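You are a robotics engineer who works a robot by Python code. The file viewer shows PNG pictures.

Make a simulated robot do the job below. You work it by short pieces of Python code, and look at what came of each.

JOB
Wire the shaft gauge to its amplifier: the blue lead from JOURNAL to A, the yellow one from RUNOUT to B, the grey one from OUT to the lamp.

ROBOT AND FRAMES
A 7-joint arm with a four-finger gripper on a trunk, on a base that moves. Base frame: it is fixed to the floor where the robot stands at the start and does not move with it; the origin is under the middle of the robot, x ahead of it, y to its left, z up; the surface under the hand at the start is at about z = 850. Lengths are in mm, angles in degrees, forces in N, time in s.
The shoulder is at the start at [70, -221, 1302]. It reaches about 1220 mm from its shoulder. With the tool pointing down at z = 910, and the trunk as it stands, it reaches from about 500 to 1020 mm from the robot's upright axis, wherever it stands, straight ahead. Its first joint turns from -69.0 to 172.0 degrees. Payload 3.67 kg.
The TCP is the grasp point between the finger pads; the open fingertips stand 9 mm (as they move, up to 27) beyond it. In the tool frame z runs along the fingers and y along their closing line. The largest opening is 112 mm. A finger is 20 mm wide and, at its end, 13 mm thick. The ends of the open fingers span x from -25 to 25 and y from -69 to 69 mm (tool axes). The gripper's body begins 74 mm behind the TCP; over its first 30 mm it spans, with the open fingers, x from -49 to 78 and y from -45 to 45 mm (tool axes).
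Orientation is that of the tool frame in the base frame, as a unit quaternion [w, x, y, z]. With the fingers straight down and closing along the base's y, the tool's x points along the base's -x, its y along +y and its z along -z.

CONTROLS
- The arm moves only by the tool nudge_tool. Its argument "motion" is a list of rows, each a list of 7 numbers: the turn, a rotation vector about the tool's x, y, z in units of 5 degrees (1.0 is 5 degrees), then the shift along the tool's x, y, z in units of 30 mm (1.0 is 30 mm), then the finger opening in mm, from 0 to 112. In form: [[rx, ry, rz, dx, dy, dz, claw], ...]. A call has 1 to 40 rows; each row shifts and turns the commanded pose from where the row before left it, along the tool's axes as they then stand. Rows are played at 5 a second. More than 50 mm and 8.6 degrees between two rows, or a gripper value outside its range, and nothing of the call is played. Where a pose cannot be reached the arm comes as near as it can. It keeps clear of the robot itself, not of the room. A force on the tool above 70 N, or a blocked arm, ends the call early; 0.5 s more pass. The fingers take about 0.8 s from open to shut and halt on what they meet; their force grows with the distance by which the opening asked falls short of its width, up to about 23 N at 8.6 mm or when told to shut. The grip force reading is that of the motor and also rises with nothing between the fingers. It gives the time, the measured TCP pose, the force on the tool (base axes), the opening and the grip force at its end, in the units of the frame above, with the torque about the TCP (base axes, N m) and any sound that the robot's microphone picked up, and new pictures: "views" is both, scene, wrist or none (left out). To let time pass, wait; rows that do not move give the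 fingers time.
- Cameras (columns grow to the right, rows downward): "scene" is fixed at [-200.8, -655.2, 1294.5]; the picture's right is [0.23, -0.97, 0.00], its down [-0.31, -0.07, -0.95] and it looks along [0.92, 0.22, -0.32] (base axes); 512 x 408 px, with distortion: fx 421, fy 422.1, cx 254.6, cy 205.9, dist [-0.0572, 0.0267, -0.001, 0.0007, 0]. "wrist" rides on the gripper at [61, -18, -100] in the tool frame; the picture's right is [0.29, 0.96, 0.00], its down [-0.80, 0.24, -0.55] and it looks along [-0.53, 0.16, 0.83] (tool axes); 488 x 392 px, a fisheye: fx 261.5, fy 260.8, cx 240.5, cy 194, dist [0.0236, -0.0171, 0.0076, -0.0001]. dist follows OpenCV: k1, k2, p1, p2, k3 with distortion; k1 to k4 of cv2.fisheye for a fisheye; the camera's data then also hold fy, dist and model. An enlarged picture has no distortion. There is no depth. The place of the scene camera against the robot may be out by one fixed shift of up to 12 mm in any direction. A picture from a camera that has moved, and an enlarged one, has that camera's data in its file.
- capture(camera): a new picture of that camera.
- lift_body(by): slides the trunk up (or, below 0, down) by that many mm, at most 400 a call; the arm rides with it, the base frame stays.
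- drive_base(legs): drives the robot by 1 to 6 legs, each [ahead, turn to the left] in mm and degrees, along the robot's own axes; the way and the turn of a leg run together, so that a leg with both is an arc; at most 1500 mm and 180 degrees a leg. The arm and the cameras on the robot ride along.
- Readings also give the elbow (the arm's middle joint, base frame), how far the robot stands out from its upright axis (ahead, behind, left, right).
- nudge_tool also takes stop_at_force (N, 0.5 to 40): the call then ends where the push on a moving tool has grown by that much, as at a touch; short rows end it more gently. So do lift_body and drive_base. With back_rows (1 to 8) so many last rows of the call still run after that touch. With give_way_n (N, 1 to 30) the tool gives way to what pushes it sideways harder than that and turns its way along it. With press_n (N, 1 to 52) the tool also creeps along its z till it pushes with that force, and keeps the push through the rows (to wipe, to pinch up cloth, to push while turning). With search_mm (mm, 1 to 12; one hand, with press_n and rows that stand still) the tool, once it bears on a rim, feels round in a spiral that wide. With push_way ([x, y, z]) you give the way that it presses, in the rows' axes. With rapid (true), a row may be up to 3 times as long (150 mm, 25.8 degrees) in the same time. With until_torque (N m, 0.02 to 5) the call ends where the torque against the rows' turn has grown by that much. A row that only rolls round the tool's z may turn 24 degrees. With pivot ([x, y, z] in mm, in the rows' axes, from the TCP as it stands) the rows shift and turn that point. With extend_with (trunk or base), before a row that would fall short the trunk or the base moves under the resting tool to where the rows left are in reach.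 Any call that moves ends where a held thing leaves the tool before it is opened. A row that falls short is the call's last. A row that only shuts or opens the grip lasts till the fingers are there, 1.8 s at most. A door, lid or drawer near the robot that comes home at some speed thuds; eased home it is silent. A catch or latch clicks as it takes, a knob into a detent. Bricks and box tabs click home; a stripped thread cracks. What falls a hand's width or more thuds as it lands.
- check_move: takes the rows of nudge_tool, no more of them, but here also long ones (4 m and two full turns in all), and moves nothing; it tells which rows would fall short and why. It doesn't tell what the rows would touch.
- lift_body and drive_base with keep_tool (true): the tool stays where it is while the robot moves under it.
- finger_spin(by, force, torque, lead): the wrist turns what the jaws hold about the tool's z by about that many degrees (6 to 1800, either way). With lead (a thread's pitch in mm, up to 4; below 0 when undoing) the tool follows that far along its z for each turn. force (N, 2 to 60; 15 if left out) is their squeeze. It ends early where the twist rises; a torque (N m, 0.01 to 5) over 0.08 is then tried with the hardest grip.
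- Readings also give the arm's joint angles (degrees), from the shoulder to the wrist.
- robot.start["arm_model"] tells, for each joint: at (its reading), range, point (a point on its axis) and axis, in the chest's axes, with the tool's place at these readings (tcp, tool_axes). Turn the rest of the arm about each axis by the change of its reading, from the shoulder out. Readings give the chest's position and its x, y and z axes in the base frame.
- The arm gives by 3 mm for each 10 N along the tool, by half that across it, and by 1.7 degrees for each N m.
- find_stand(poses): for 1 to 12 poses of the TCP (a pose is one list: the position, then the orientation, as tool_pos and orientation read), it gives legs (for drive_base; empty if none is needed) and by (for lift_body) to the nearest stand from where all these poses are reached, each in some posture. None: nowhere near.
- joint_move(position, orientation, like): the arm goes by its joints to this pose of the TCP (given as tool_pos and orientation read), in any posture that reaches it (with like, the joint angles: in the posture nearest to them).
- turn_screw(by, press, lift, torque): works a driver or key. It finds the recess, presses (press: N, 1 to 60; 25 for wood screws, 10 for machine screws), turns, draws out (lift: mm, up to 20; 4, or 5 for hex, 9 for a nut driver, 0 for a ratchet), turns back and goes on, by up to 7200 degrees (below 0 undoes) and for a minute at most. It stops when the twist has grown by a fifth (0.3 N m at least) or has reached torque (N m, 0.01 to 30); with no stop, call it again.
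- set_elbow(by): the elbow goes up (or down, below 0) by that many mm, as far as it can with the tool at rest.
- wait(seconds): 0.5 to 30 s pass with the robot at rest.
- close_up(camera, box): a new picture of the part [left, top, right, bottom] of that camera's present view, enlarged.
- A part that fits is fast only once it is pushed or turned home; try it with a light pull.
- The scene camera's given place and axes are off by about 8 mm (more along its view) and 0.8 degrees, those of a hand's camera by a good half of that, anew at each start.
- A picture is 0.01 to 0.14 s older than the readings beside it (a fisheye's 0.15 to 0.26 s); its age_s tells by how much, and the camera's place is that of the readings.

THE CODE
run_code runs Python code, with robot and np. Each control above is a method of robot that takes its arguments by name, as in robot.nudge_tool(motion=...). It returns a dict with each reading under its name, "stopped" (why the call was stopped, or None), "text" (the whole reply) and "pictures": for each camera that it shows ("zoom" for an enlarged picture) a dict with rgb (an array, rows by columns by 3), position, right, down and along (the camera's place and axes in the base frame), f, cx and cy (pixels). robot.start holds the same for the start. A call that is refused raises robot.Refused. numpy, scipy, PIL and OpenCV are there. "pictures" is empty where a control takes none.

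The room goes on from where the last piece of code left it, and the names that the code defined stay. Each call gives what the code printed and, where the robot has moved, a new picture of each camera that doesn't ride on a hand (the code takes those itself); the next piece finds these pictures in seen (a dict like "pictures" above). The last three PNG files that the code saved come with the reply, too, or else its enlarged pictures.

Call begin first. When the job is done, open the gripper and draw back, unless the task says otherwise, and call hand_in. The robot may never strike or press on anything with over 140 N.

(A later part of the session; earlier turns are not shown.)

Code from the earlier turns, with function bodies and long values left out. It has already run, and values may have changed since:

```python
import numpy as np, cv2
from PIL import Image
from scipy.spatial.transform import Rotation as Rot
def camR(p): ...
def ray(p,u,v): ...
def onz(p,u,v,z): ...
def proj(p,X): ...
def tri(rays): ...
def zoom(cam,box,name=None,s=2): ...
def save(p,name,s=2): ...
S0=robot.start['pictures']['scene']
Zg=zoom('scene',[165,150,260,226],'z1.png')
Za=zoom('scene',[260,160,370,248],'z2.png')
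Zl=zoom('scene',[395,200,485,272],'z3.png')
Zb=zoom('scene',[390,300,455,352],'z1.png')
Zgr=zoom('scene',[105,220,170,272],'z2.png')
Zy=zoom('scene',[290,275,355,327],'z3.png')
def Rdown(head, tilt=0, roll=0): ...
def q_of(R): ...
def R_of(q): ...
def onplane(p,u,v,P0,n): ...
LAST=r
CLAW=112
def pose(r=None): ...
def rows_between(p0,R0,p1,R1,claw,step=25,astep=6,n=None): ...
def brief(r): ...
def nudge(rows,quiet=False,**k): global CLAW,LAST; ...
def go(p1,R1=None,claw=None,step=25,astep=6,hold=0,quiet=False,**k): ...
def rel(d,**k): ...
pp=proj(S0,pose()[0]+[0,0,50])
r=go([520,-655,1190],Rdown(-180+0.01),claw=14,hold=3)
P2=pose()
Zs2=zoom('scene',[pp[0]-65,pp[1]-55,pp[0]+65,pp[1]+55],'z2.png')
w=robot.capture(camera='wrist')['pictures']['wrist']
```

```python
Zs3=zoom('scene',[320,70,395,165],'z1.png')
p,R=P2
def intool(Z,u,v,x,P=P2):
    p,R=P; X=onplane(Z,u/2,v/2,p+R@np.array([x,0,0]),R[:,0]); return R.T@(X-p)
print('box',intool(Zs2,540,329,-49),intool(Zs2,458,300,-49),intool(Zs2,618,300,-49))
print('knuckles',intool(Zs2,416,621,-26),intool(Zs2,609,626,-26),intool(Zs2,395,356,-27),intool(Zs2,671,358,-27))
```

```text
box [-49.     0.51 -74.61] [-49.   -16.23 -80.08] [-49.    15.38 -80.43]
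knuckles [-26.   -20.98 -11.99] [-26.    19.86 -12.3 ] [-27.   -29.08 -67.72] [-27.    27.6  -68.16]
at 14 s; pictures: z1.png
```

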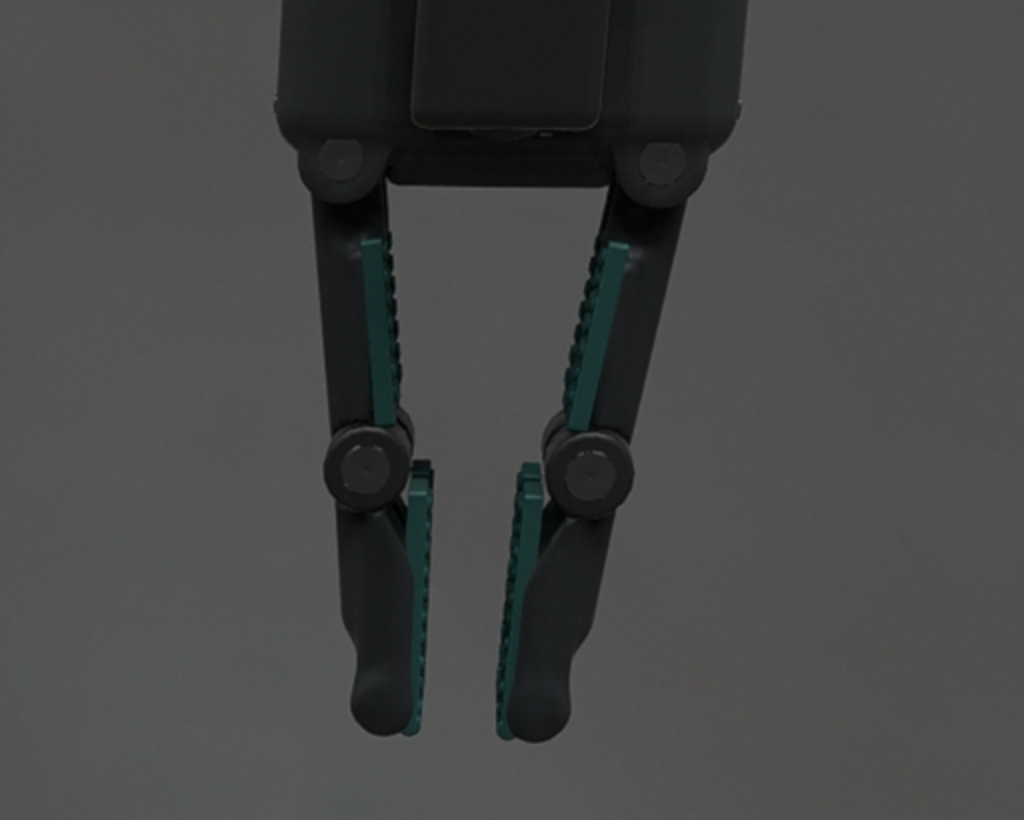

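```python
print(intool(Zs3,535,741,-25),intool(Zs3,505,128,-49))
HEAD=-21.6
def frame(h):
    a=np.radians(h); return np.array([np.cos(a),np.sin(a),0]),np.array([-np.sin(a),np.cos(a),0])
N,L=frame(HEAD); UP=np.array([0,0,1.])
SOCK=dict(A=np.array([912.9,-452,888]),B=np.array([891.9,-505.1,888]),C=np.array([870.7,-558.5,888]),OUT=np.array([846,-621,887.8]),J=np.array([1044.8,-129.5,887.2]),RU=np.array([1010,-217.2,887.2]),IN=np.array([748,-868.2,887.2]))
def wcap(name=None):
    w=robot.capture(camera='wrist')['pictures']['wrist']
    if name: save(w,name)
    return w
go([620,-560,1120],Rdown(-100),claw=100,step=35,astep=8)
r=go(SOCK['B']-N*130+UP*80,Rdown(HEAD,25),claw=100,hold=3,astep=8)
w=wcap('w.png')
for k in SOCK: print(k,proj(w,SOCK[k]))
c=proj(w,SOCK['B'])
z=zoom('wrist',[c[0]-40,c[1]-32,c[0]+40,c[1]+32],'z1.png')
print({a:b for a,b in z.items() if a!='rgb'},z['rgb'].shape)
print({a:b for a,b in w.items() if a!='rgb'})
```

```text
[-25.    14.07  38.12] [-49.    -0.28 -74.71]
t 16.9 pos [ 621.  -560.  1120.1] head -100.1 pitch -0.0 roll 0.0 F [0.2, -0.3, -0.3] M [-0.01, -0.01, 0.02] w 99.5 0.1 stop None
    ["joints allow a turn about the tool's z of: [170.0, -280.0]"]
t 20.5 pos [ 770.4 -458.4  967.4] head -21.8 pitch 25.1 roll -0.2 F [0.3, 0.4, -0.6] M [0.03, -0.01, -0.01] w 99.5 0.0 stop None
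    ['mean force: [0.08, 0.06, 0.02]', "joints allow a turn about the tool's z of: [320.0, -20.0]"]
A [269.64 203.69]
B [217.73 190.66]
C [163.91 177.04]
OUT [104.78 161.88]
J [455.65 250.74]
RU [424.54 243.17]
IN [-42.84 123.59]
{'position': array([ 672.4, -438. , 1031.3]), 'right': array([ 0.11,  0.99, -0.13]), 'down': array([0.54, 0.05, 0.84]), 'along': array([ 0.83, -0.16, -0.53]), 'f': 1562.4, 'cx': 388.7, 'cy': 268.7, 'age_s': 0.222} (488, 488, 3)
{'position': array([ 672.4, -438. , 1031.3]), 'right': array([ 0.11,  0.99, -0.13]), 'down': array([0.54, 0.05, 0.84]), 'along': array([ 0.83, -0.16, -0.53]), 'f': 261.5, 'cx': 240.5, 'cy': 194.0, 'fy': 260.8, 'dist': array([ 0.02, -0.02,  0.01, -0.  ]), 'model': 'fisheye', 'age_s': 0.222}
at 21 s; pictures: scene, w.png, z1.png
```

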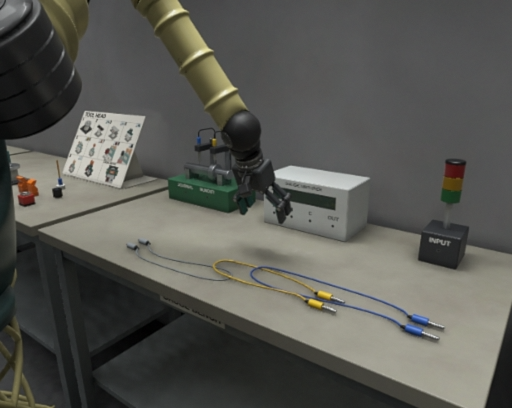

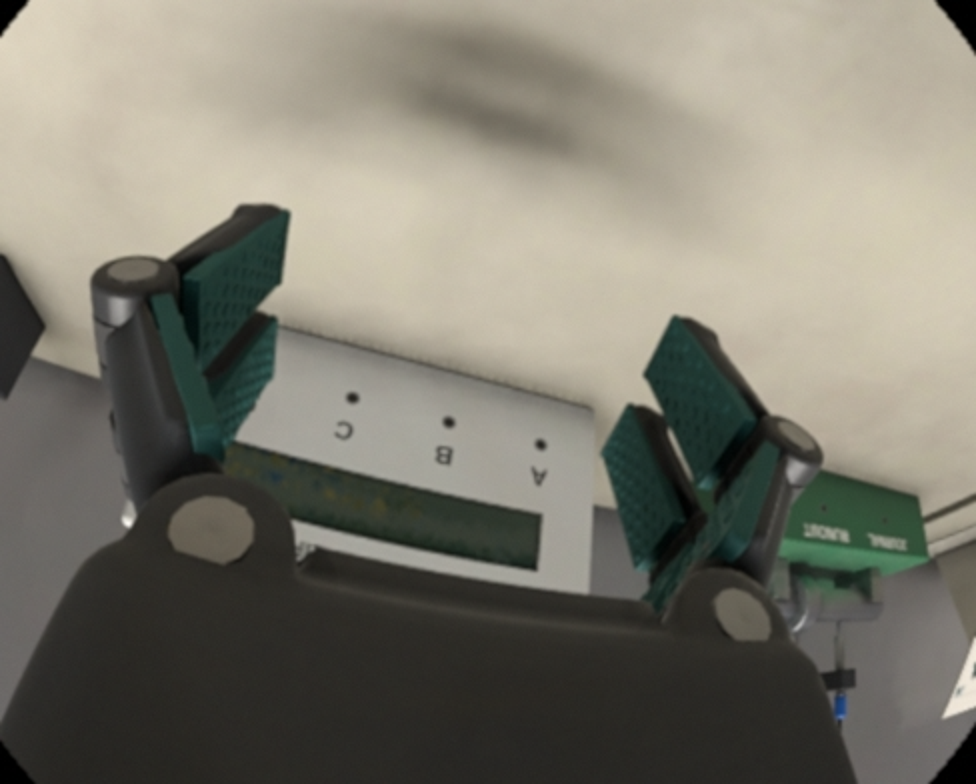

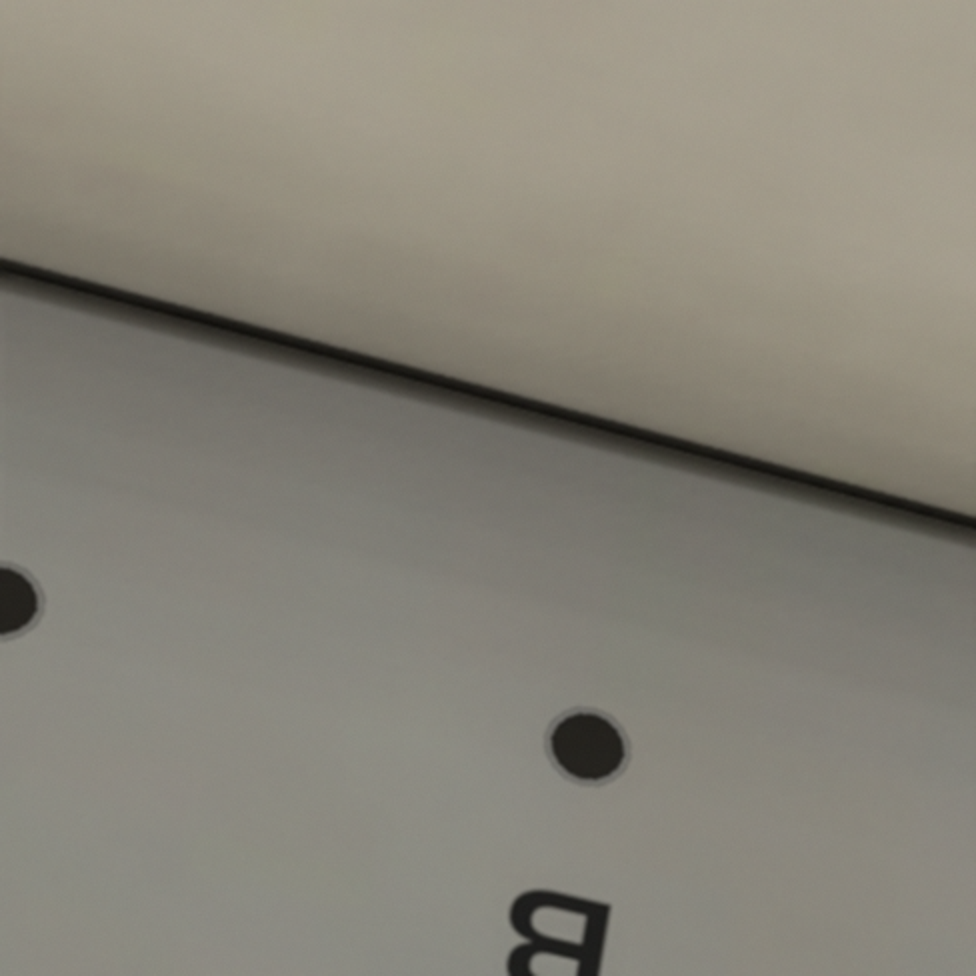

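```python
from scipy import ndimage as ndi
SRAY=dict(A=ray(Za,65,244.5),B=ray(Za,145.5,263),C=ray(Za,231,282.5),OUT=ray(Za,337,307),J=ray(Zg,112,227.5),RU=ray(Zg,228.5,254),IN=ray(Zl,245,283.5))
for k,uv in dict(A=(541,444),B=(449,422),C=(352,398),J=(885,521),RU=(824,508)).items():
    X,e=tri([SRAY[k],ray(w,uv[0]/2-.25,uv[1]/2-.25)]); print(k,X,e,X-SOCK[k]); SOCK[k]=X
SOCK['OUT']=SOCK['C']-L*66; SOCK['IN']=SOCK['IN']+np.array([-30,5,4])
def find_hole(z,X,dia=6.6,maxd=12):
    g=ndi.gaussian_filter(z['rgb'].astype(float).mean(2),1.0)
    c=proj(z,X); depth=(X-z['position'])@z['along']; s=z['f']/depth
    best=None
    lo,hi=np.percentile(g,0.05),np.percentile(g,99.5)
    cands=[]
    for th in np.linspace(lo+3,hi,30):
        lab,n=ndi.label(g<th)
        for i,sl in enumerate(ndi.find_objects(lab)):
            m=lab[sl]==i+1; a=m.sum(); A0=np.pi*(dia*s/2)**2
            if not(0.3*A0<a<1.5*A0): continue
            if sl[0].start==0 or sl[1].start==0 or sl[0].stop==g.shape[0] or sl[1].stop==g.shape[1]: continue
            ys,xs=np.nonzero(m); C=np.cov(xs,ys); ev=np.linalg.eigvalsh(C)
            fill=a/(4*np.pi*np.sqrt(ev[0]*ev[1]))
            if fill<0.975 or ev[1]/ev[0]>6: continue
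            u,v=xs.mean()+sl[1].start,ys.mean()+sl[0].start
            if np.hypot(u-c[0],v-c[1])>maxd*s: continue
            cands.append((u,v,4*np.sqrt(ev[1])/s))
    if len(cands)<2: return None
    cands=np.array(cands); return np.median(cands,0)
OBS=[]
def wzoom(X,half=41,w=None,name=None):
    w=w or wcap()
    c=proj(w,X)
    c=np.clip(c,[half,half],[488-half,392-half])
    z=zoom('wrist',[c[0]-half,c[1]-half,c[0]+half,c[1]+half],name); return z
def observe(keys):
    w=wcap(); out=[]
    for k in keys:
        c=proj(w,SOCK[k])
        if not(20<c[0]<468 and 20<c[1]<300): continue
        z=wzoom(SOCK[k],w=w); h=find_hole(z,SOCK[k])
        if h is None: continue
        o,d=ray(z,h[0],h[1]); Rc=camR(z)
        OBS.append(dict(k=k,o=o,Rc=Rc,dc=np.linalg.solve(Rc,d),t=LAST['time'],pose=pose()))
        out.append((k,round(h[2],2),round(float(np.linalg.norm(np.cross(SOCK[k]-o,d))),1)))
    print(out)
observe(['A','B','C','OUT','J','RU'])
for X,h,t,ro in [(SOCK['C']-N*90+UP*60,HEAD,20,0),(SOCK['C']-N*110+UP*90-L*60,HEAD+35,10,0),(SOCK['B']-N*110+UP*90+L*60,HEAD-35,15,0),(SOCK['B']-N*100+UP*110,HEAD,0,0),(SOCK['B']-N*110+UP*70,HEAD,35,20),(SOCK['C']-N*110+UP*70,HEAD,35,-20),(SOCK['B']-N*75+UP*30,HEAD,0,0)]:
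    go(X,Rdown(h,t,ro),claw=112,hold=3)
    observe(['A','B','C','OUT','J','RU','IN'])
wcap('w.png');
```

```text
A [ 957.29 -448.33  879.3 ] [7.98, 7.98] [44.39  3.67 -8.7 ]
B [ 933.13 -502.78  880.39] [7.85, 7.85] [41.23  2.32 -7.61]
C [ 911.44 -557.58  880.38] [7.75, 7.75] [40.74  0.92 -7.62]
J [1147.42  -86.68  860.78] [6.8, 6.8] [102.62  42.82 -26.42]
RU [1133.45 -172.1   851.41] [5.53, 5.53] [123.45  45.1  -35.79]
[('A', np.float64(7.39), 8.7), ('B', np.float64(7.26), 8.3), ('C', np.float64(7.52), 7.8), ('J', np.float64(8.22), 7.0), ('RU', np.float64(8.82), 6.4)]
t 22.3 pos [ 828.8 -524.5  941. ] head -21.5 pitch 20.1 roll 0.3 F [0.0, -0.5, -0.1] M [0.03, 0.01, -0.02] w 111.8 0.1 stop None
    ['mean force: [0.14, -0.16, -0.11]', "joints allow a turn about the tool's z of: [330.0, -90.0]"]
[('B', np.float64(7.41), 9.4), ('C', np.float64(7.35), 8.7), ('OUT', np.float64(7.09), 8.6)]
t 24.3 pos [ 786.7 -573.   970.9] head 13.5 pitch 9.8 roll 0.1 F [0.7, 0.8, 0.3] M [0.02, 0.03, 0.0] w 111.8 0.1 stop None
    ['mean force: [-0.32, -0.13, -0.01]', "joints allow a turn about the tool's z of: [280.0, -190.0]"]
[('A', np.float64(7.79), 9.7), ('B', np.float64(7.49), 10.0), ('C', np.float64(7.45), 9.2), ('OUT', np.float64(6.95), 8.6)]
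t 27.6 pos [ 853.6 -405.4  969.7] head -56.7 pitch 15.2 roll -0.3 F [-0.8, 0.4, 0.7] M [0.01, -0.02, 0.03] w 111.8 0.1 stop None
    ['mean force: [0.04, 0.07, -0.08]', "joints allow a turn about the tool's z of: [0.0, -290.0]"]
[('A', np.float64(7.57), 8.5), ('B', np.float64(7.48), 8.5), ('C', np.float64(7.7), 7.8), ('OUT', np.float64(7.0), 7.8)]
t 30.5 pos [ 840.5 -466.8  990.1] head -21.6 pitch -0.2 roll 0.4 F [0.1, -0.5, 0.0] M [-0.01, 0.01, 0.02] w 111.8 0.1 stop None
    ['mean force: [-0.17, -0.02, 0.08]', "joints allow a turn about the tool's z of: [220.0, -230.0]"]
[('A', np.float64(7.58), 8.7), ('B', np.float64(7.47), 8.7), ('C', np.float64(7.83), 7.5)]
t 32.9 pos [ 831.6 -462.7  949.6] head -35.0 pitch 32.8 roll 19.9 F [-0.1, 0.7, -0.4] M [0.03, -0.02, 0.02] w 111.8 0.1 stop None
    ['mean force: [0.48, -0.16, 0.34]', "joints allow a turn about the tool's z of: [260.0, -260.0]"]
[('A', np.float64(7.15), 10.0), ('B', np.float64(7.23), 9.5), ('C', np.float64(7.65), 9.2)]
t 35.2 pos [ 807.9 -517.1  951.6] head -8.4 pitch 33.0 roll -19.8 F [0.1, 0.4, 0.3] M [0.0, 0.04, -0.02] w 111.8 0.1 stop None
    ['mean force: [-0.31, -0.33, 0.06]', "joints allow a turn about the tool's z of: [270.0, -220.0]"]
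[('C', np.float64(7.24), 11.8)]
t 37.6 pos [ 864.1 -474.5  909.6] head -21.3 pitch -0.1 roll -0.0 F [0.4, 0.0, -0.5] M [0.0, 0.01, 0.02] w 111.8 0.1 stop None
    ['mean force: [0.15, 0.12, 0.1]', "joints allow a turn about the tool's z of: [220.0, -230.0]"]
[('A', np.float64(7.85), 10.2), ('B', np.float64(7.41), 10.0)]
at 38 s; pictures: scene, w.png
```

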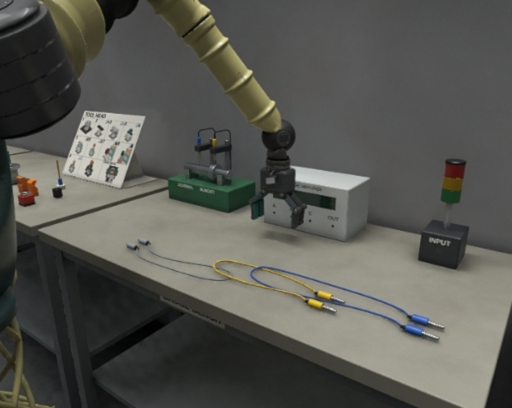

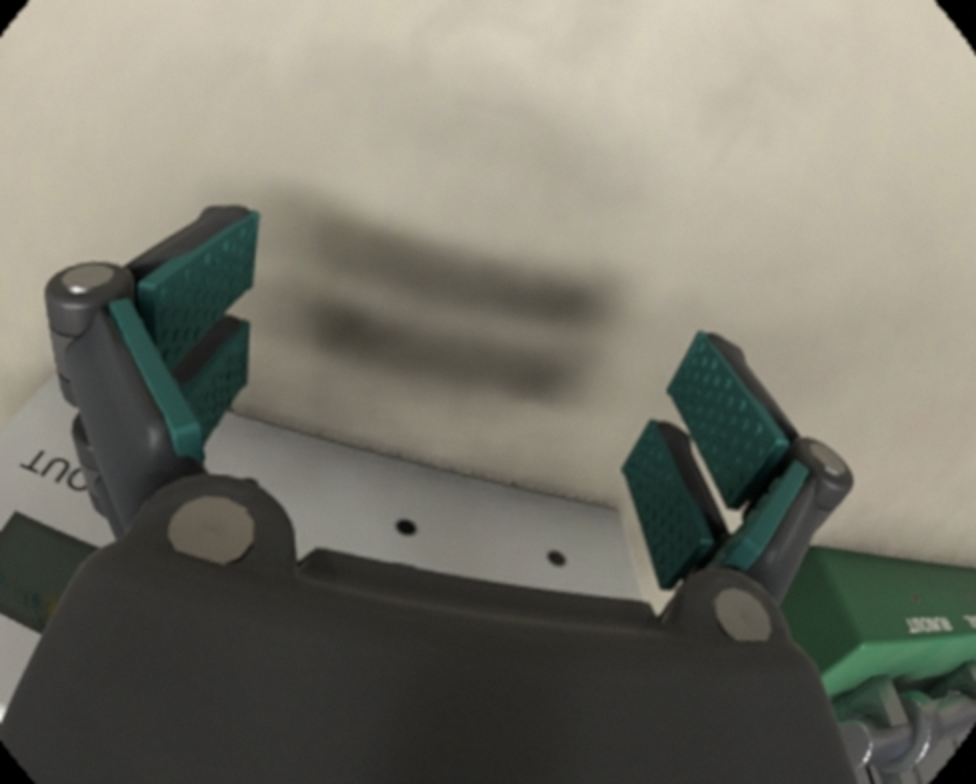

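```python
from scipy.optimize import least_squares
rel(-N*60+UP*70)
def bundle(obs,prior=True):
    keys=sorted({o['k'] for o in obs if sum(p['k']==o['k'] for p in obs)>=2})
    obs=[o for o in obs if o['k'] in keys]
    x0=np.concatenate([np.zeros(6)]+[SOCK[k] for k in keys])
    def res(x):
        dR=Rot.from_rotvec(x[:3],degrees=True).as_matrix(); out=[]
        for o in obs:
            X=x[6+3*keys.index(o['k']):][:3]
            c=o['o']+o['Rc']@x[3:6]; d=o['Rc']@dR@o['dc']
            out+=list(np.cross(X-c,d))
        if prior: out+=list(x[:3]/0.4*0.5)+list(x[3:6]/3*0.5)
        return np.array(out)
    s=least_squares(res,x0,loss='soft_l1',f_scale=1.0); x=s.x; r=res(x)
    print('rot',x[:3],'shift',x[3:6])
    for i,k in enumerate(keys): print(k,x[6+3*i:9+3*i])
    print([(o['k'],o['t'],round(float(np.linalg.norm(r[3*i:3*i+3])),2)) for i,o in enumerate(obs)])
    return x[:6],{k:x[6+3*i:9+3*i] for i,k in enumerate(keys)}
CAL,PTS=bundle(OBS)
for k in PTS: 
    o,d=SRAY[k]; v=PTS[k]-o; print(k,'scene miss',v-d*(v@d))
```

```text
t 38.9 pos [ 807.6 -451.5  980.3] head -21.3 pitch -0.3 roll -0.2 F [0.0, 0.6, 0.2] M [0.02, 0.03, -0.04] w 111.8 0.1 stop None
    ["joints allow a turn about the tool's z of: [220.0, -230.0]"]
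rot [-0.53 -0.48  0.5 ] shift [ 4.35  2.56 -2.89]
A [ 964.96 -449.92  891.8 ]
B [ 941.08 -503.84  891.96]
C [ 917.17 -557.82  892.18]
OUT [ 889.51 -620.3   892.7 ]
[('A', 20.5, 0.64), ('B', 20.5, 0.65), ('C', 20.5, 0.82), ('B', 22.3, 0.17), ('C', 22.3, 0.3), ('OUT', 22.3, 0.5), ('A', 24.3, 0.28), ('B', 24.3, 0.22), ('C', 24.3, 0.21), ('OUT', 24.3, 0.07), ('A', 27.6, 0.31), ('B', 27.6, 0.13), ('C', 27.6, 0.32), ('OUT', 27.6, 0.5), ('A', 30.5, 0.7), ('B', 30.5, 1.01), ('C', 30.5, 1.49), ('A', 32.9, 0.41), ('B', 32.9, 0.31), ('C', 32.9, 0.24), ('C', 35.2, 1.52), ('A', 37.6, 0.77), ('B', 37.6, 0.54)]
A scene miss [ 8.26 -5.88 19.7 ]
B scene miss [ 7.82 -4.44 19.37]
C scene miss [ 7.46 -2.81 19.  ]
OUT scene miss [ 7.39 -0.48 18.97]
at 39 s; pictures: scene
```

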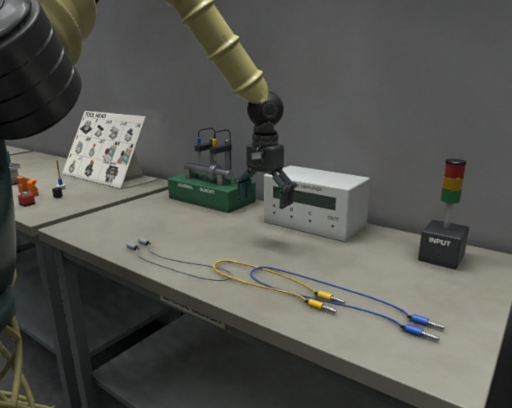

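```python
SOCK.update(PTS)
HEAD=-23.9; N,L=frame(HEAD)
SOCK['J']=SOCK['A']+L*362; SOCK['RU']=SOCK['A']+L*264; SOCK['IN']=SOCK['A']-L*459
def corr(p):
    q=dict(p); Rc=camR(p); R2=Rc@Rot.from_rotvec(CAL[:3],degrees=True).as_matrix()
    q['position']=p['position']+Rc@CAL[3:6]; q['right'],q['down'],q['along']=R2.T
    return q
G=(SOCK['J']+SOCK['RU'])/2
go(G-N*150+UP*100,Rdown(HEAD,25),hold=3)
w=wcap('w.png'); print(proj(corr(w),SOCK['J'])*2,proj(corr(w),SOCK['RU'])*2)
observe(['A','B','J','RU'])
z=wzoom(SOCK['RU'],name='z1.png')
```

```text
t 47.0 pos [ 954.1 -104.8  993.6] head -24.0 pitch 24.6 roll 0.2 F [0.5, -0.3, 0.4] M [-0.02, -0.02, -0.02] w 111.8 0.0 stop None
    ['mean force: [0.28, 0.09, 0.07]', "joints allow a turn about the tool's z of: [80.0, -280.0]"]
[511.08 378.24] [347.81 339.14]
[('J', np.float64(7.13), 5.5), ('RU', np.float64(7.3), 4.4)]
at 47 s; pictures: scene, w.png, z1.png
```

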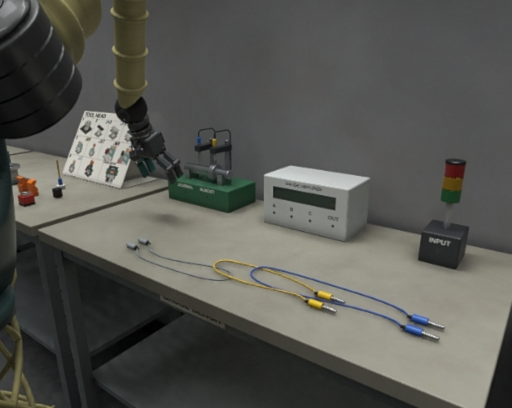

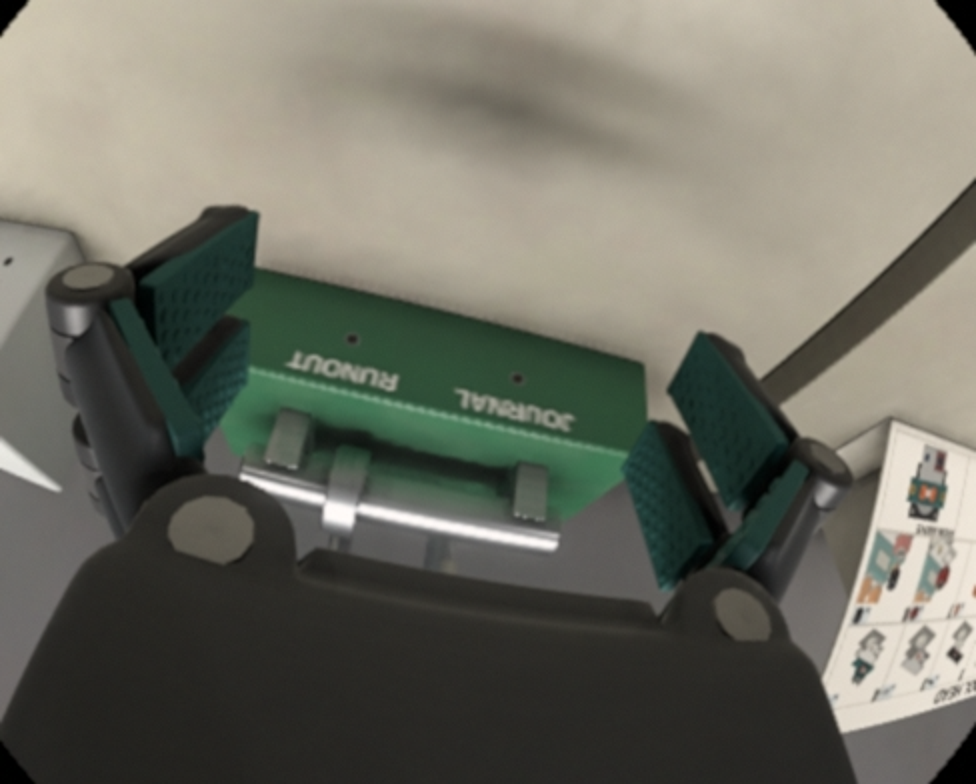

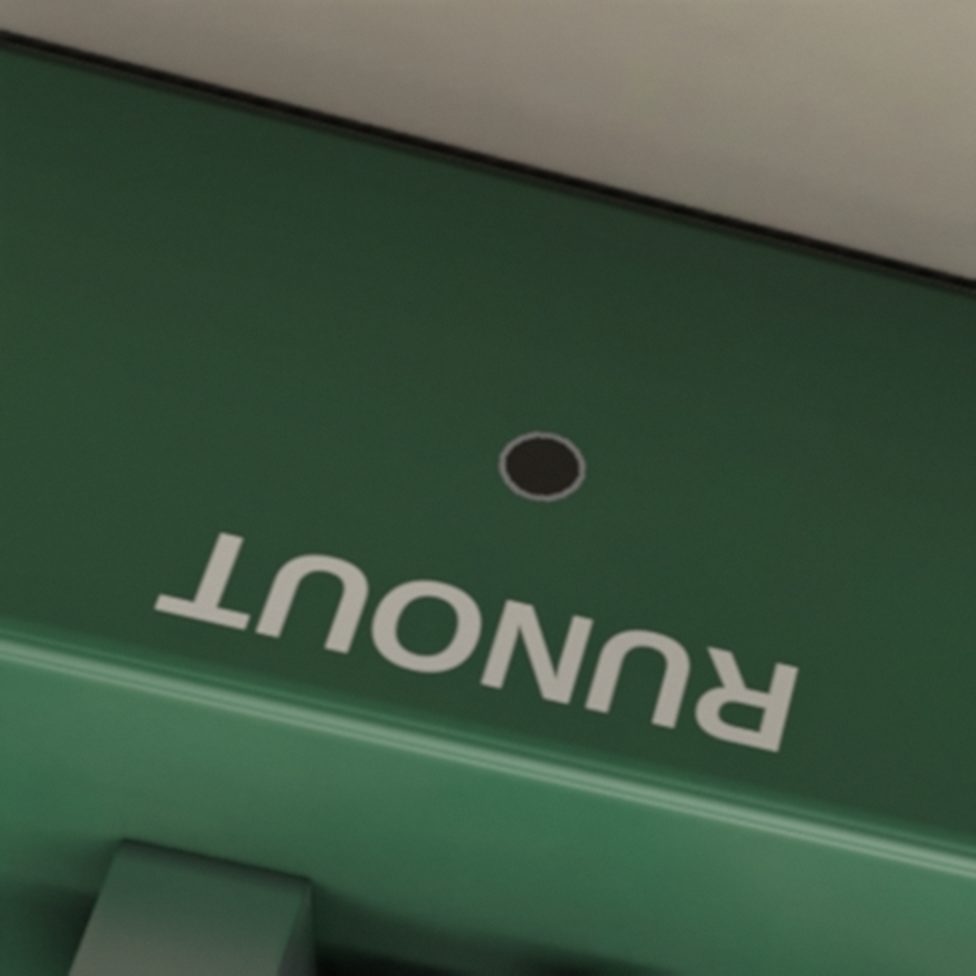

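```python
def observe(keys):
    w=corr(wcap()); out=[]
    for k in keys:
        c=proj(w,SOCK[k])
        if not(20<c[0]<468 and 20<c[1]<300): continue
        z=wzoom(SOCK[k],w=w); h=find_hole(corr(z),SOCK[k],dia=7,maxd=8)
        if h is None: continue
        o,d=ray(z,h[0],h[1]); Rc=camR(z)
        OBS.append(dict(k=k,o=o,Rc=Rc,dc=np.linalg.solve(Rc,d),t=LAST['time'],pose=pose()))
        o,d=ray(corr(z),h[0],h[1])
        out.append((k,round(float(h[2]),2),round(float(np.linalg.norm(np.cross(SOCK[k]-o,d))),1)))
    print(out)
for X,h,t,ro in [(G-N*110+UP*70-L*70,HEAD+30,10,0),(G-N*110+UP*80+L*50,HEAD-25,10,0),(G-N*110+UP*120,HEAD,0,0),(SOCK['J']-N*85+UP*25,HEAD,4,0),(SOCK['RU']-N*85+UP*25,HEAD,4,0)]:
    go(X,Rdown(h,t,ro),claw=112,hold=3,quiet=True)
    observe(['A','J','RU'])
go(SOCK['A']-N*150+UP*100,Rdown(HEAD,10),hold=3,quiet=True); observe(['A','B','C','OUT','RU'])
go(SOCK['IN']-N*170+UP*100,Rdown(HEAD,20),hold=3); observe(['IN','OUT'])
w=wcap('w.png'); print(proj(corr(w),SOCK['IN'])*2)
CAL,PTS=bundle(OBS)
```

```text
[('J', 7.07, 4.3), ('RU', 7.11, 3.8)]
[('J', 7.24, 3.5), ('RU', 7.38, 2.6)]
[('J', 7.06, 5.2), ('RU', 7.31, 4.4)]
[('J', 7.2, 5.3)]
[('RU', 7.24, 1.8)]
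[('A', 7.57, 0.4), ('B', 7.9, 0.7)]
t 65.1 pos [ 622.6 -801.6  993.3] head -23.6 pitch 20.2 roll -0.3 F [0.2, 0.0, -0.2] M [0.01, 0.04, -0.01] w 111.8 0.0 stop None
    ['mean force: [-0.09, -0.39, 0.07]', "joints allow a turn about the tool's z of: [280.0, -210.0]"]
[('IN', 6.18, 5.3)]
[418.91 403.16]
rot [-0.39 -0.33  0.56] shift [ 3.78  1.99 -4.21]
A [ 964.76 -449.73  890.67]
B [ 940.58 -503.96  890.94]
C [ 916.86 -558.19  890.85]
J [1112.07 -114.49  889.77]
OUT [ 889.2  -621.19  891.27]
RU [1072.59 -206.36  889.34]
[('A', 20.5, 0.76), ('B', 20.5, 0.8), ('C', 20.5, 0.89), ('J', 20.5, 0.29), ('RU', 20.5, 0.13), ('B', 22.3, 0.41), ('C', 22.3, 0.34), ('OUT', 22.3, 0.43), ('A', 24.3, 0.28), ('B', 24.3, 0.33), ('C', 24.3, 0.4), ('OUT', 24.3, 0.21), ('A', 27.6, 0.46), ('B', 27.6, 0.24), ('C', 27.6, 0.18), ('OUT', 27.6, 0.24), ('A', 30.5, 0.8), ('B', 30.5, 1.03), ('C', 30.5, 1.25), ('A', 32.9, 0.16), ('B', 32.9, 0.11), ('C', 32.9, 0.28), ('C', 35.2, 1.74), ('A', 37.6, 1.04), ('B', 37.6, 0.96), ('J', 47.0, 0.54), ('RU', 47.0, 0.33), ('J', 49.2, 0.53), ('RU', 49.2, 1.03), ('J', 52.0, 0.81), ('RU', 52.0, 0.49), ('J', 53.7, 1.43), ('RU', 53.7, 1.56), ('J', 55.5, 1.57), ('RU', 57.1, 1.76), ('A', 60.2, 0.72), ('B', 60.2, 0.93)]
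at 65 s; pictures: scene, w.png
```

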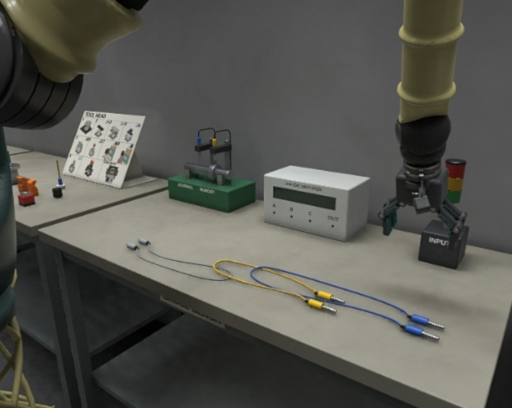

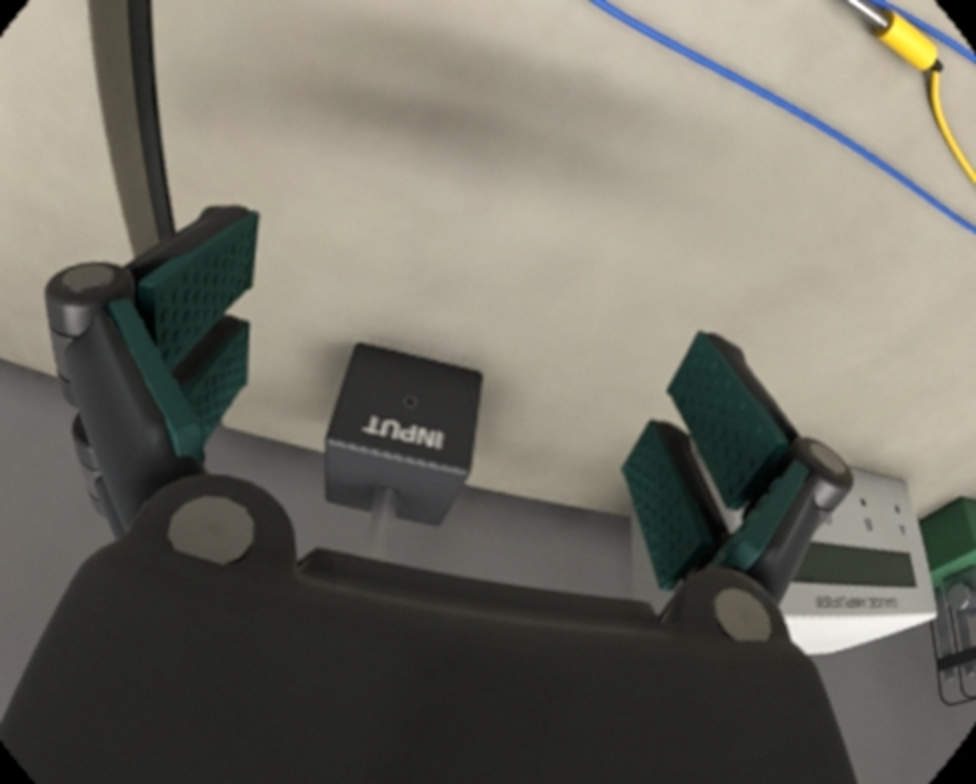

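```python
SOCK.update(PTS); SOCK['IN']=SOCK['IN']-L*5
for X,h,t,ro in [(SOCK['IN']-N*110+UP*70-L*50,HEAD+25,10,0),(SOCK['IN']-N*110+UP*80+L*50,HEAD-25,10,0),(SOCK['IN']-N*110+UP*120,HEAD,0,0),(SOCK['IN']-N*90+UP*25,HEAD,4,0)]:
    go(X,Rdown(h,t,ro),claw=112,hold=3,quiet=True)
    observe(['IN'])
CAL,PTS=bundle(OBS); SOCK.update(PTS)
# scene camera correction
def fit_scene(pairs):
    Rc=camR(S0)
    def res(x):
        dR=Rot.from_rotvec(x[:3],degrees=True).as_matrix(); out=[]
        for (o,d),X in pairs:
            out+=list(np.cross(X-(o+x[3:6]),dR@d))
        return np.array(out+list(x[:3]/0.8)+list(x[3:]/10))
    s=least_squares(res,np.zeros(6)); print(s.x,np.linalg.norm(res(s.x)[:-6].reshape(-1,3),axis=1)); return s.x
SC=fit_scene([(SRAY[k],SOCK[k]) for k in SOCK])
def scorr(p):
    q=dict(p); R2=Rot.from_rotvec(SC[:3],degrees=True).as_matrix()@camR(p)
    q['position']=p['position']+SC[3:6]; q['right'],q['down'],q['along']=R2.T
    return q
for nm,Z,pts in [('blue far',Zb,[(345,280),(592,355),(860,437)]),('blue near',Zb,[(245,436),(500,517),(778,607)]),('yel',Zy,[(440,297),(655,360),(866,425)]),('grey',Zgr,[(487,437),(372,392),(338,385)])]:
    P=[onz(scorr(Z),u/2,v/2,859) for u,v in pts]; print(nm,P,np.linalg.norm(P[1]-P[0]),np.linalg.norm(P[2]-P[1]))
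for u,v in [(40,140),(822,278),(38,582),(792,768)]: print(onplane(scorr(Za),u/2,v/2,SOCK['B'],N))
rel(-N*50+UP*60,quiet=True)
go([520,-815,960],Rdown(-112),hold=3)
w=wcap('w.png')
```

```text
[('IN', 6.2, 2.4)]
[('IN', 6.24, 2.4)]
[('IN', 6.12, 2.6)]
[('IN', 6.29, 1.2)]
rot [-0.45 -0.28  0.54] shift [ 3.28  1.57 -3.91]
A [ 964.65 -449.98  890.55]
B [ 940.51 -504.2   890.79]
C [ 916.82 -558.4   890.73]
IN [ 780.11 -876.49  889.62]
J [1111.79 -114.72  889.8 ]
OUT [ 889.19 -621.37  891.14]
RU [1072.46 -206.51  889.29]
[('A', 20.5, 0.69), ('B', 20.5, 0.71), ('C', 20.5, 0.82), ('J', 20.5, 0.24), ('RU', 20.5, 0.11), ('B', 22.3, 0.34), ('C', 22.3, 0.27), ('OUT', 22.3, 0.44), ('A', 24.3, 0.39), ('B', 24.3, 0.43), ('C', 24.3, 0.46), ('OUT', 24.3, 0.26), ('A', 27.6, 0.52), ('B', 27.6, 0.24), ('C', 27.6, 0.15), ('OUT', 27.6, 0.21), ('A', 30.5, 0.8), ('B', 30.5, 1.03), ('C', 30.5, 1.29), ('A', 32.9, 0.15), ('B', 32.9, 0.1), ('C', 32.9, 0.32), ('C', 35.2, 1.9), ('A', 37.6, 1.02), ('B', 37.6, 0.92), ('J', 47.0, 0.59), ('RU', 47.0, 0.37), ('J', 49.2, 0.43), ('RU', 49.2, 0.95), ('J', 52.0, 0.71), ('RU', 52.0, 0.41), ('J', 53.7, 1.47), ('RU', 53.7, 1.59), ('J', 55.5, 1.68), ('RU', 57.1, 1.92), ('A', 60.2, 0.66), ('B', 60.2, 0.84), ('IN', 65.1, 1.04), ('IN', 67.9, 0.28), ('IN', 71.2, 1.47), ('IN', 74.0, 0.97), ('IN', 75.9, 1.77)]
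[ 0.12 -0.59 -0.77  5.68 10.51  4.21] [0.83 0.31 0.59 1.9  0.06 0.65 1.  ]
blue far [array([ 521.93, -787.01,  859.  ]), array([ 511.73, -813.46,  859.  ]), array([ 500.97, -841.01,  859.  ])] 28.35044908811442 29.579104697236332
blue near [array([ 485.86, -771.32,  859.  ]), array([ 475.71, -797.76,  859.  ]), array([ 464.78, -825.34,  859.  ])] 28.316641969095688 29.67647812077805
yel [array([ 574.2 , -608.88,  859.  ]), array([ 564.15, -637.16,  859.  ]), array([ 553.86, -663.98,  859.  ])] 30.016912387521128 28.72918803040745
grey [array([ 705.38, -134.21,  859.  ]), array([ 718.25, -106.49,  859.  ]), array([719.71, -99.44, 859.  ])] 30.56750611043269 7.194692476482171
[ 979.52 -416.17  999.36]
[ 872.35 -658.02  999.25]
[ 979.3  -416.67  850.84]
[ 871.64 -659.63  852.48]
t 82.4 pos [ 519.7 -816.9  959.7] head -112.3 pitch 0.0 roll -0.2 F [-1.1, -0.3, -0.6] M [0.01, -0.01, 0.0] w 111.8 0.2 stop None
    ['mean force: [-0.12, 0.06, -0.05]', "joints allow a turn about the tool's z of: [180.0, -260.0]"]
at 82 s; pictures: scene, w.png
```

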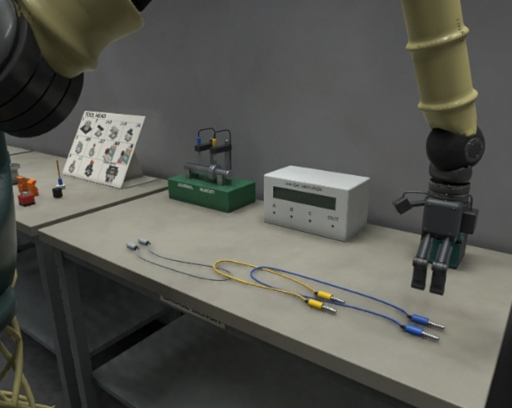

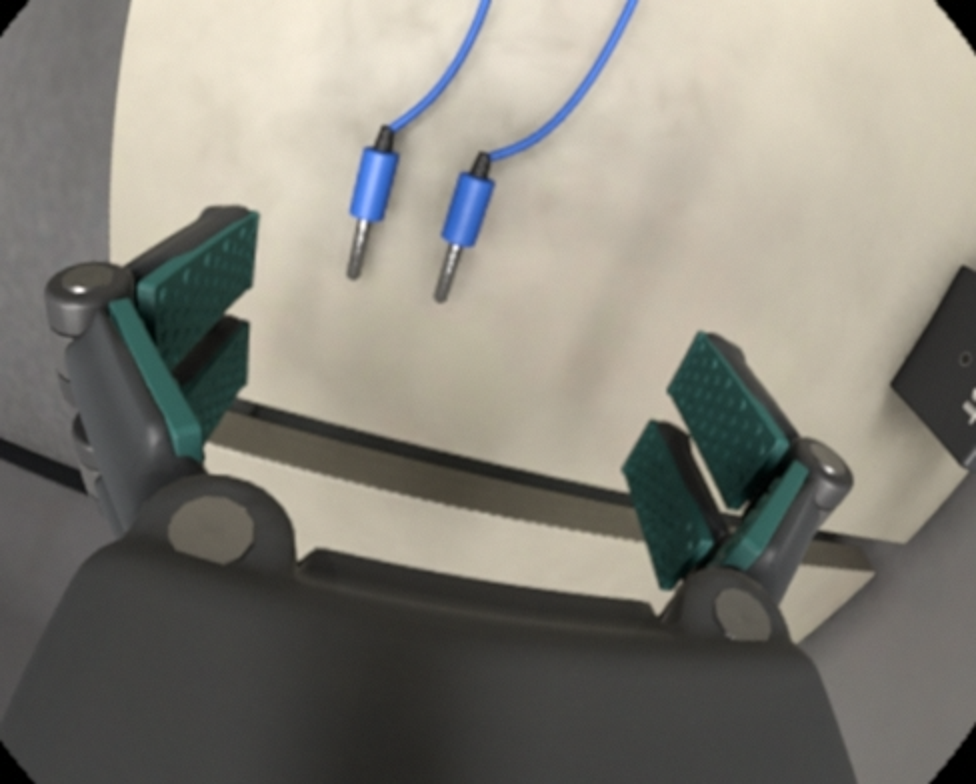

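```python
z=zoom('wrist',[155,40,275,160],'z1.png'); zc=corr(z)
Zg2=zoom('scene',[160,115,265,215],'z2.png')
```

```text
at 82 s; pictures: z1.png, z2.png
```

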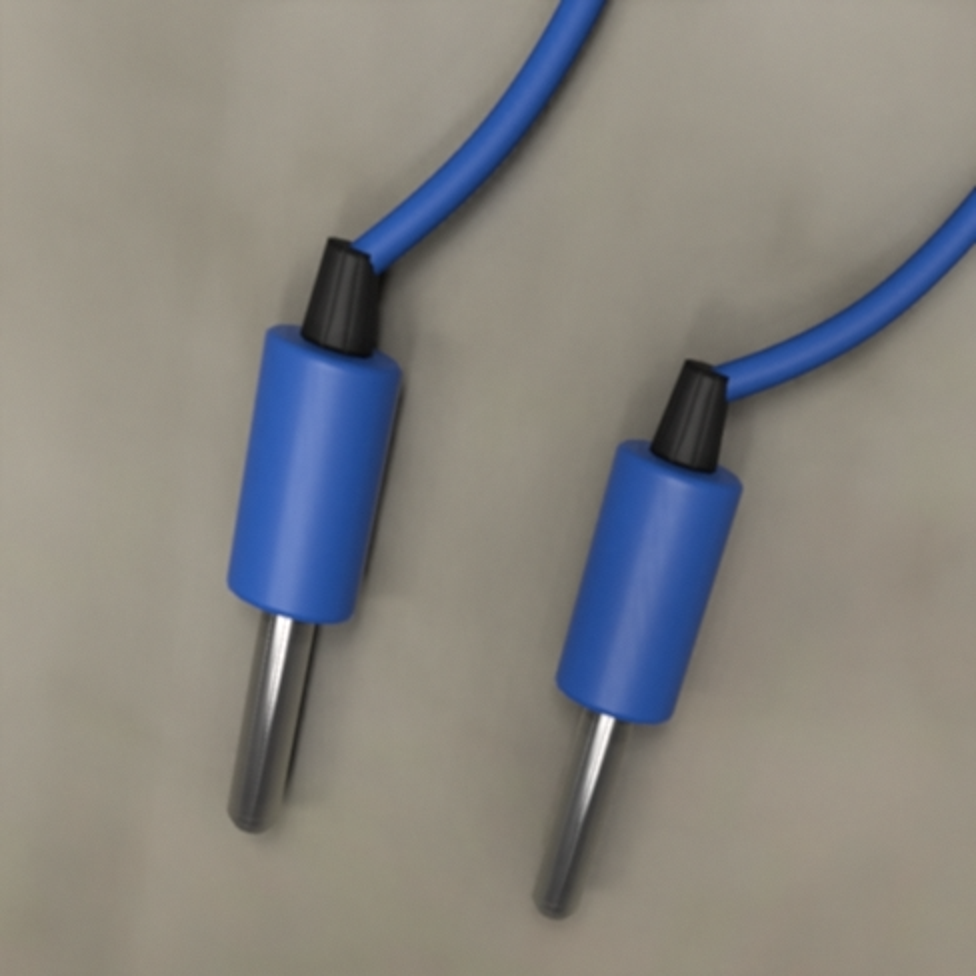

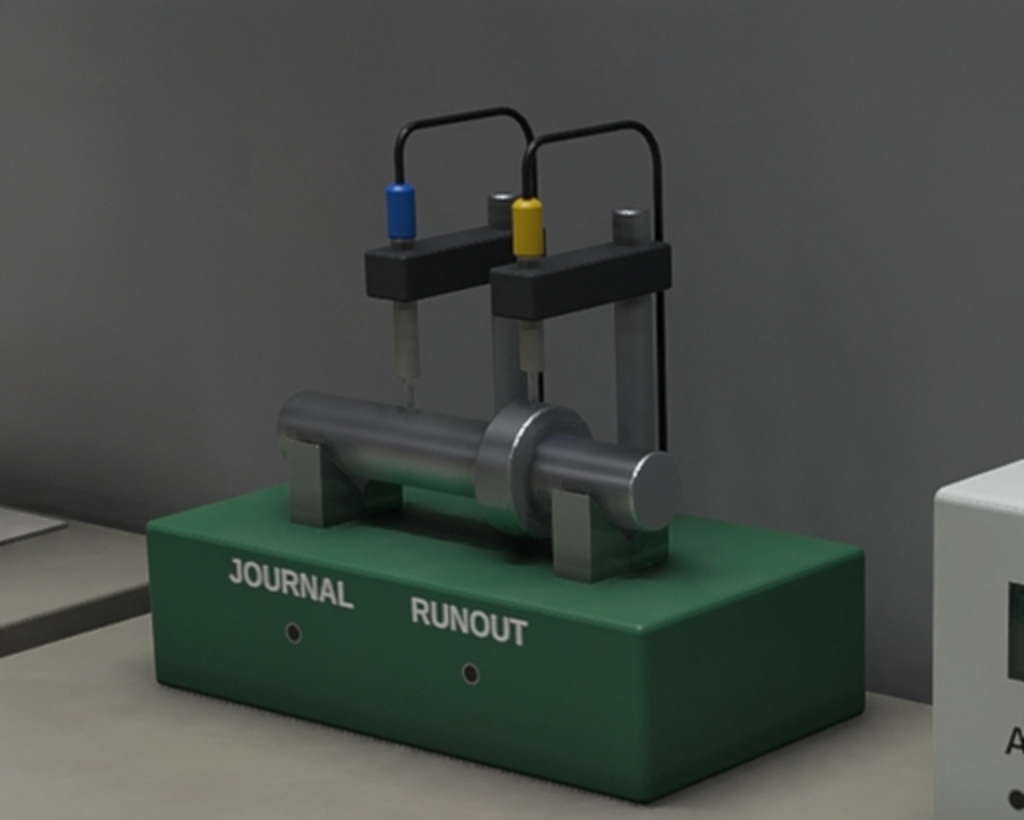

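```python
def px(u,v): return u/2-.25,v/2-.25
def plugpose(zc,rear,tip,zz=858.7):
    a=onz(zc,*px(*rear),zz);b=onz(zc,*px(*tip),zz);d=(b-a);print('rear',a,'tip',b,'len',np.linalg.norm(d),'head',np.degrees(np.arctan2(d[1],d[0])))
    return a,np.degrees(np.arctan2(d[1],d[0]))
B1=plugpose(zc,(335,352),(249,818)); B2=plugpose(zc,(683,468),(553,905))
print('dia',np.linalg.norm(onz(zc,*px(265,335),858.7)-onz(zc,*px(402,369),858.7)))
print(tri([ray(zc,*px(249,818)),ray(scorr(Zb),*px(770,605))]))
print('probe',(onz(scorr(Zg2),*px(322,527),SOCK['J'][2]+35)-SOCK['J'])@np.array([N,L]).T)
go([560,-850,900],Rdown(-112),claw=30,hold=4)
r=rel([0,0,-28],step=1.5,stop_at_force=3)
print(robot.wait(seconds=0.5)['text'])
```

```text
rear [ 489.32 -777.01  858.7 ] tip [ 467.47 -826.86  858.7 ] len 54.42335300619855 head -113.67216080177577
rear [ 524.76 -792.35  858.7 ] tip [ 502.84 -842.21  858.7 ] len 54.46611092809559 head -113.73135069500437
dia 14.511730976000576
(array([ 467.33, -826.09,  857.83]), [1.02, 1.02])
probe [38.82 19.58]
t 84.2 pos [ 561.2 -849.4  900.3] head -111.6 pitch -0.1 roll 0.1 F [0.0, -0.1, -0.9] M [-0.02, 0.0, 0.01] w 30.1 0.1 stop None
    ['mean force: [0.17, 0.04, -0.22]', "joints allow a turn about the tool's z of: [170.0, -270.0]"]
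t 88.0 pos [ 562.6 -850.4  877.7] head -111.6 pitch -0.1 roll 0.1 F [0.8, 0.0, 0.4] M [-0.02, 0.03, 0.02] w 30.1 0.0 stop stopped in row 17: the force on the tool changed by as much as was asked; the commanded pose now lies on the row's line, as far along as the tool got
    ["joints allow a turn about the tool's z of: [170.0, -270.0]", "stopped in row 17: the force on the tool changed by as much as was asked; the commanded pose now lies on the row's line, as far along as the tool got"]
time: 88.5
tool_pos: [562.6, -850.2, 877.7]
orientation: [0.0, 0.827, 0.562, 0.001]
ft_force: [0.7, -0.4, 0.1]
mean force: [-0.19, 0.2, -0.06]
moment: [-0.01, 0.0, 0.01]
grip_width: 30.1
grip_force: 0.0
joint angles: [138.6, 47.1, -39.3, 100.1, -0.3, -20.5, 53.0]
elbow: [451.2, -676.7, 1535.1]
trunk travel left (down, up): [-750.0, 90.0]
robot x, y, heading: [147.4, -56.0, -0.7]
stands out: [489.0, 280.0, 300.0, 858.0]
chest position: [146.2, -56.1, 1302.0]
chest axes: [[0.9999, -0.0124, -0.0002], [0.0124, 0.9999, 0.001], [0.0002, -0.001, 1.0]]
at 89 s; pictures: scene
```

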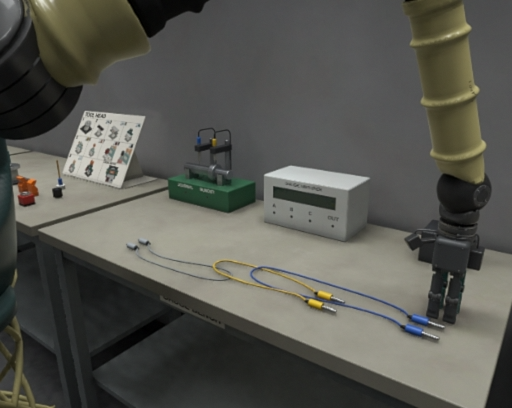

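```python
ZT=877.5
def settle(p,R,tol=0.6,n=3,claw=None):
    for i in range(n):
        p0,R0=pose()
        if np.linalg.norm(p0-p)<tol and np.degrees(Rot.from_matrix(R0.T@R).magnitude())<0.35: break
        go(p,R,claw=claw,quiet=True,hold=1)
    brief(LAST)
def szoom(X,hw=33,name=None):
    c=proj(scorr(S0),X); c=np.clip(c,[hw,hw*.8],[512-hw,408-hw*.8])
    return scorr(zoom('scene',[c[0]-hw,c[1]-hw*.8,c[0]+hw,c[1]+hw*.8],name))
def wz(X,half=41,name=None): return corr(wzoom(X,half,w=corr(wcap()),name=name))
def mark(z,pts,name,s=2):
    im=np.array(Image.fromarray(z['rgb']).resize((z['rgb'].shape[1]*s,z['rgb'].shape[0]*s),Image.BICUBIC))
    for X in pts:
        u,v=(proj(z,X)+.5)*s-.5; cv2.drawMarker(im,(int(round(u)),int(round(v))),(255,0,0),cv2.MARKER_CROSS,14,1)
    Image.fromarray(im).save(name)
rel([0,0,35],quiet=True)
a,h=B1; dirv=frame(h)[0]; g=a-dirv*6; g[2]=900
go(g+[0,0,12],Rdown(h),claw=32,quiet=True); go(g,Rdown(h),quiet=True); settle(g,Rdown(h))
p,R=pose()
z=wz(a+dirv*14,70)
mark(z,[np.r_[(p+R@np.array([x,y,0]))[:2],858] for x,y in [(-6,0),(-34,0),(-62,0),(5,16),(25,16),(5,-16),(25,-16)]],'z1.png')
_=szoom(p-[0,0,30],40,'z2.png')
```

```text
t 94.5 pos [ 492.4 -772.2  901.2] head -113.7 pitch -0.0 roll 0.0 F [-0.1, 0.1, 0.1] M [0.02, 0.03, -0.01] w 32.3 0.0 stop None
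    ["joints allow a turn about the tool's z of: [180.0, -280.0]"]
at 95 s; pictures: scene, z1.png, z2.png
```

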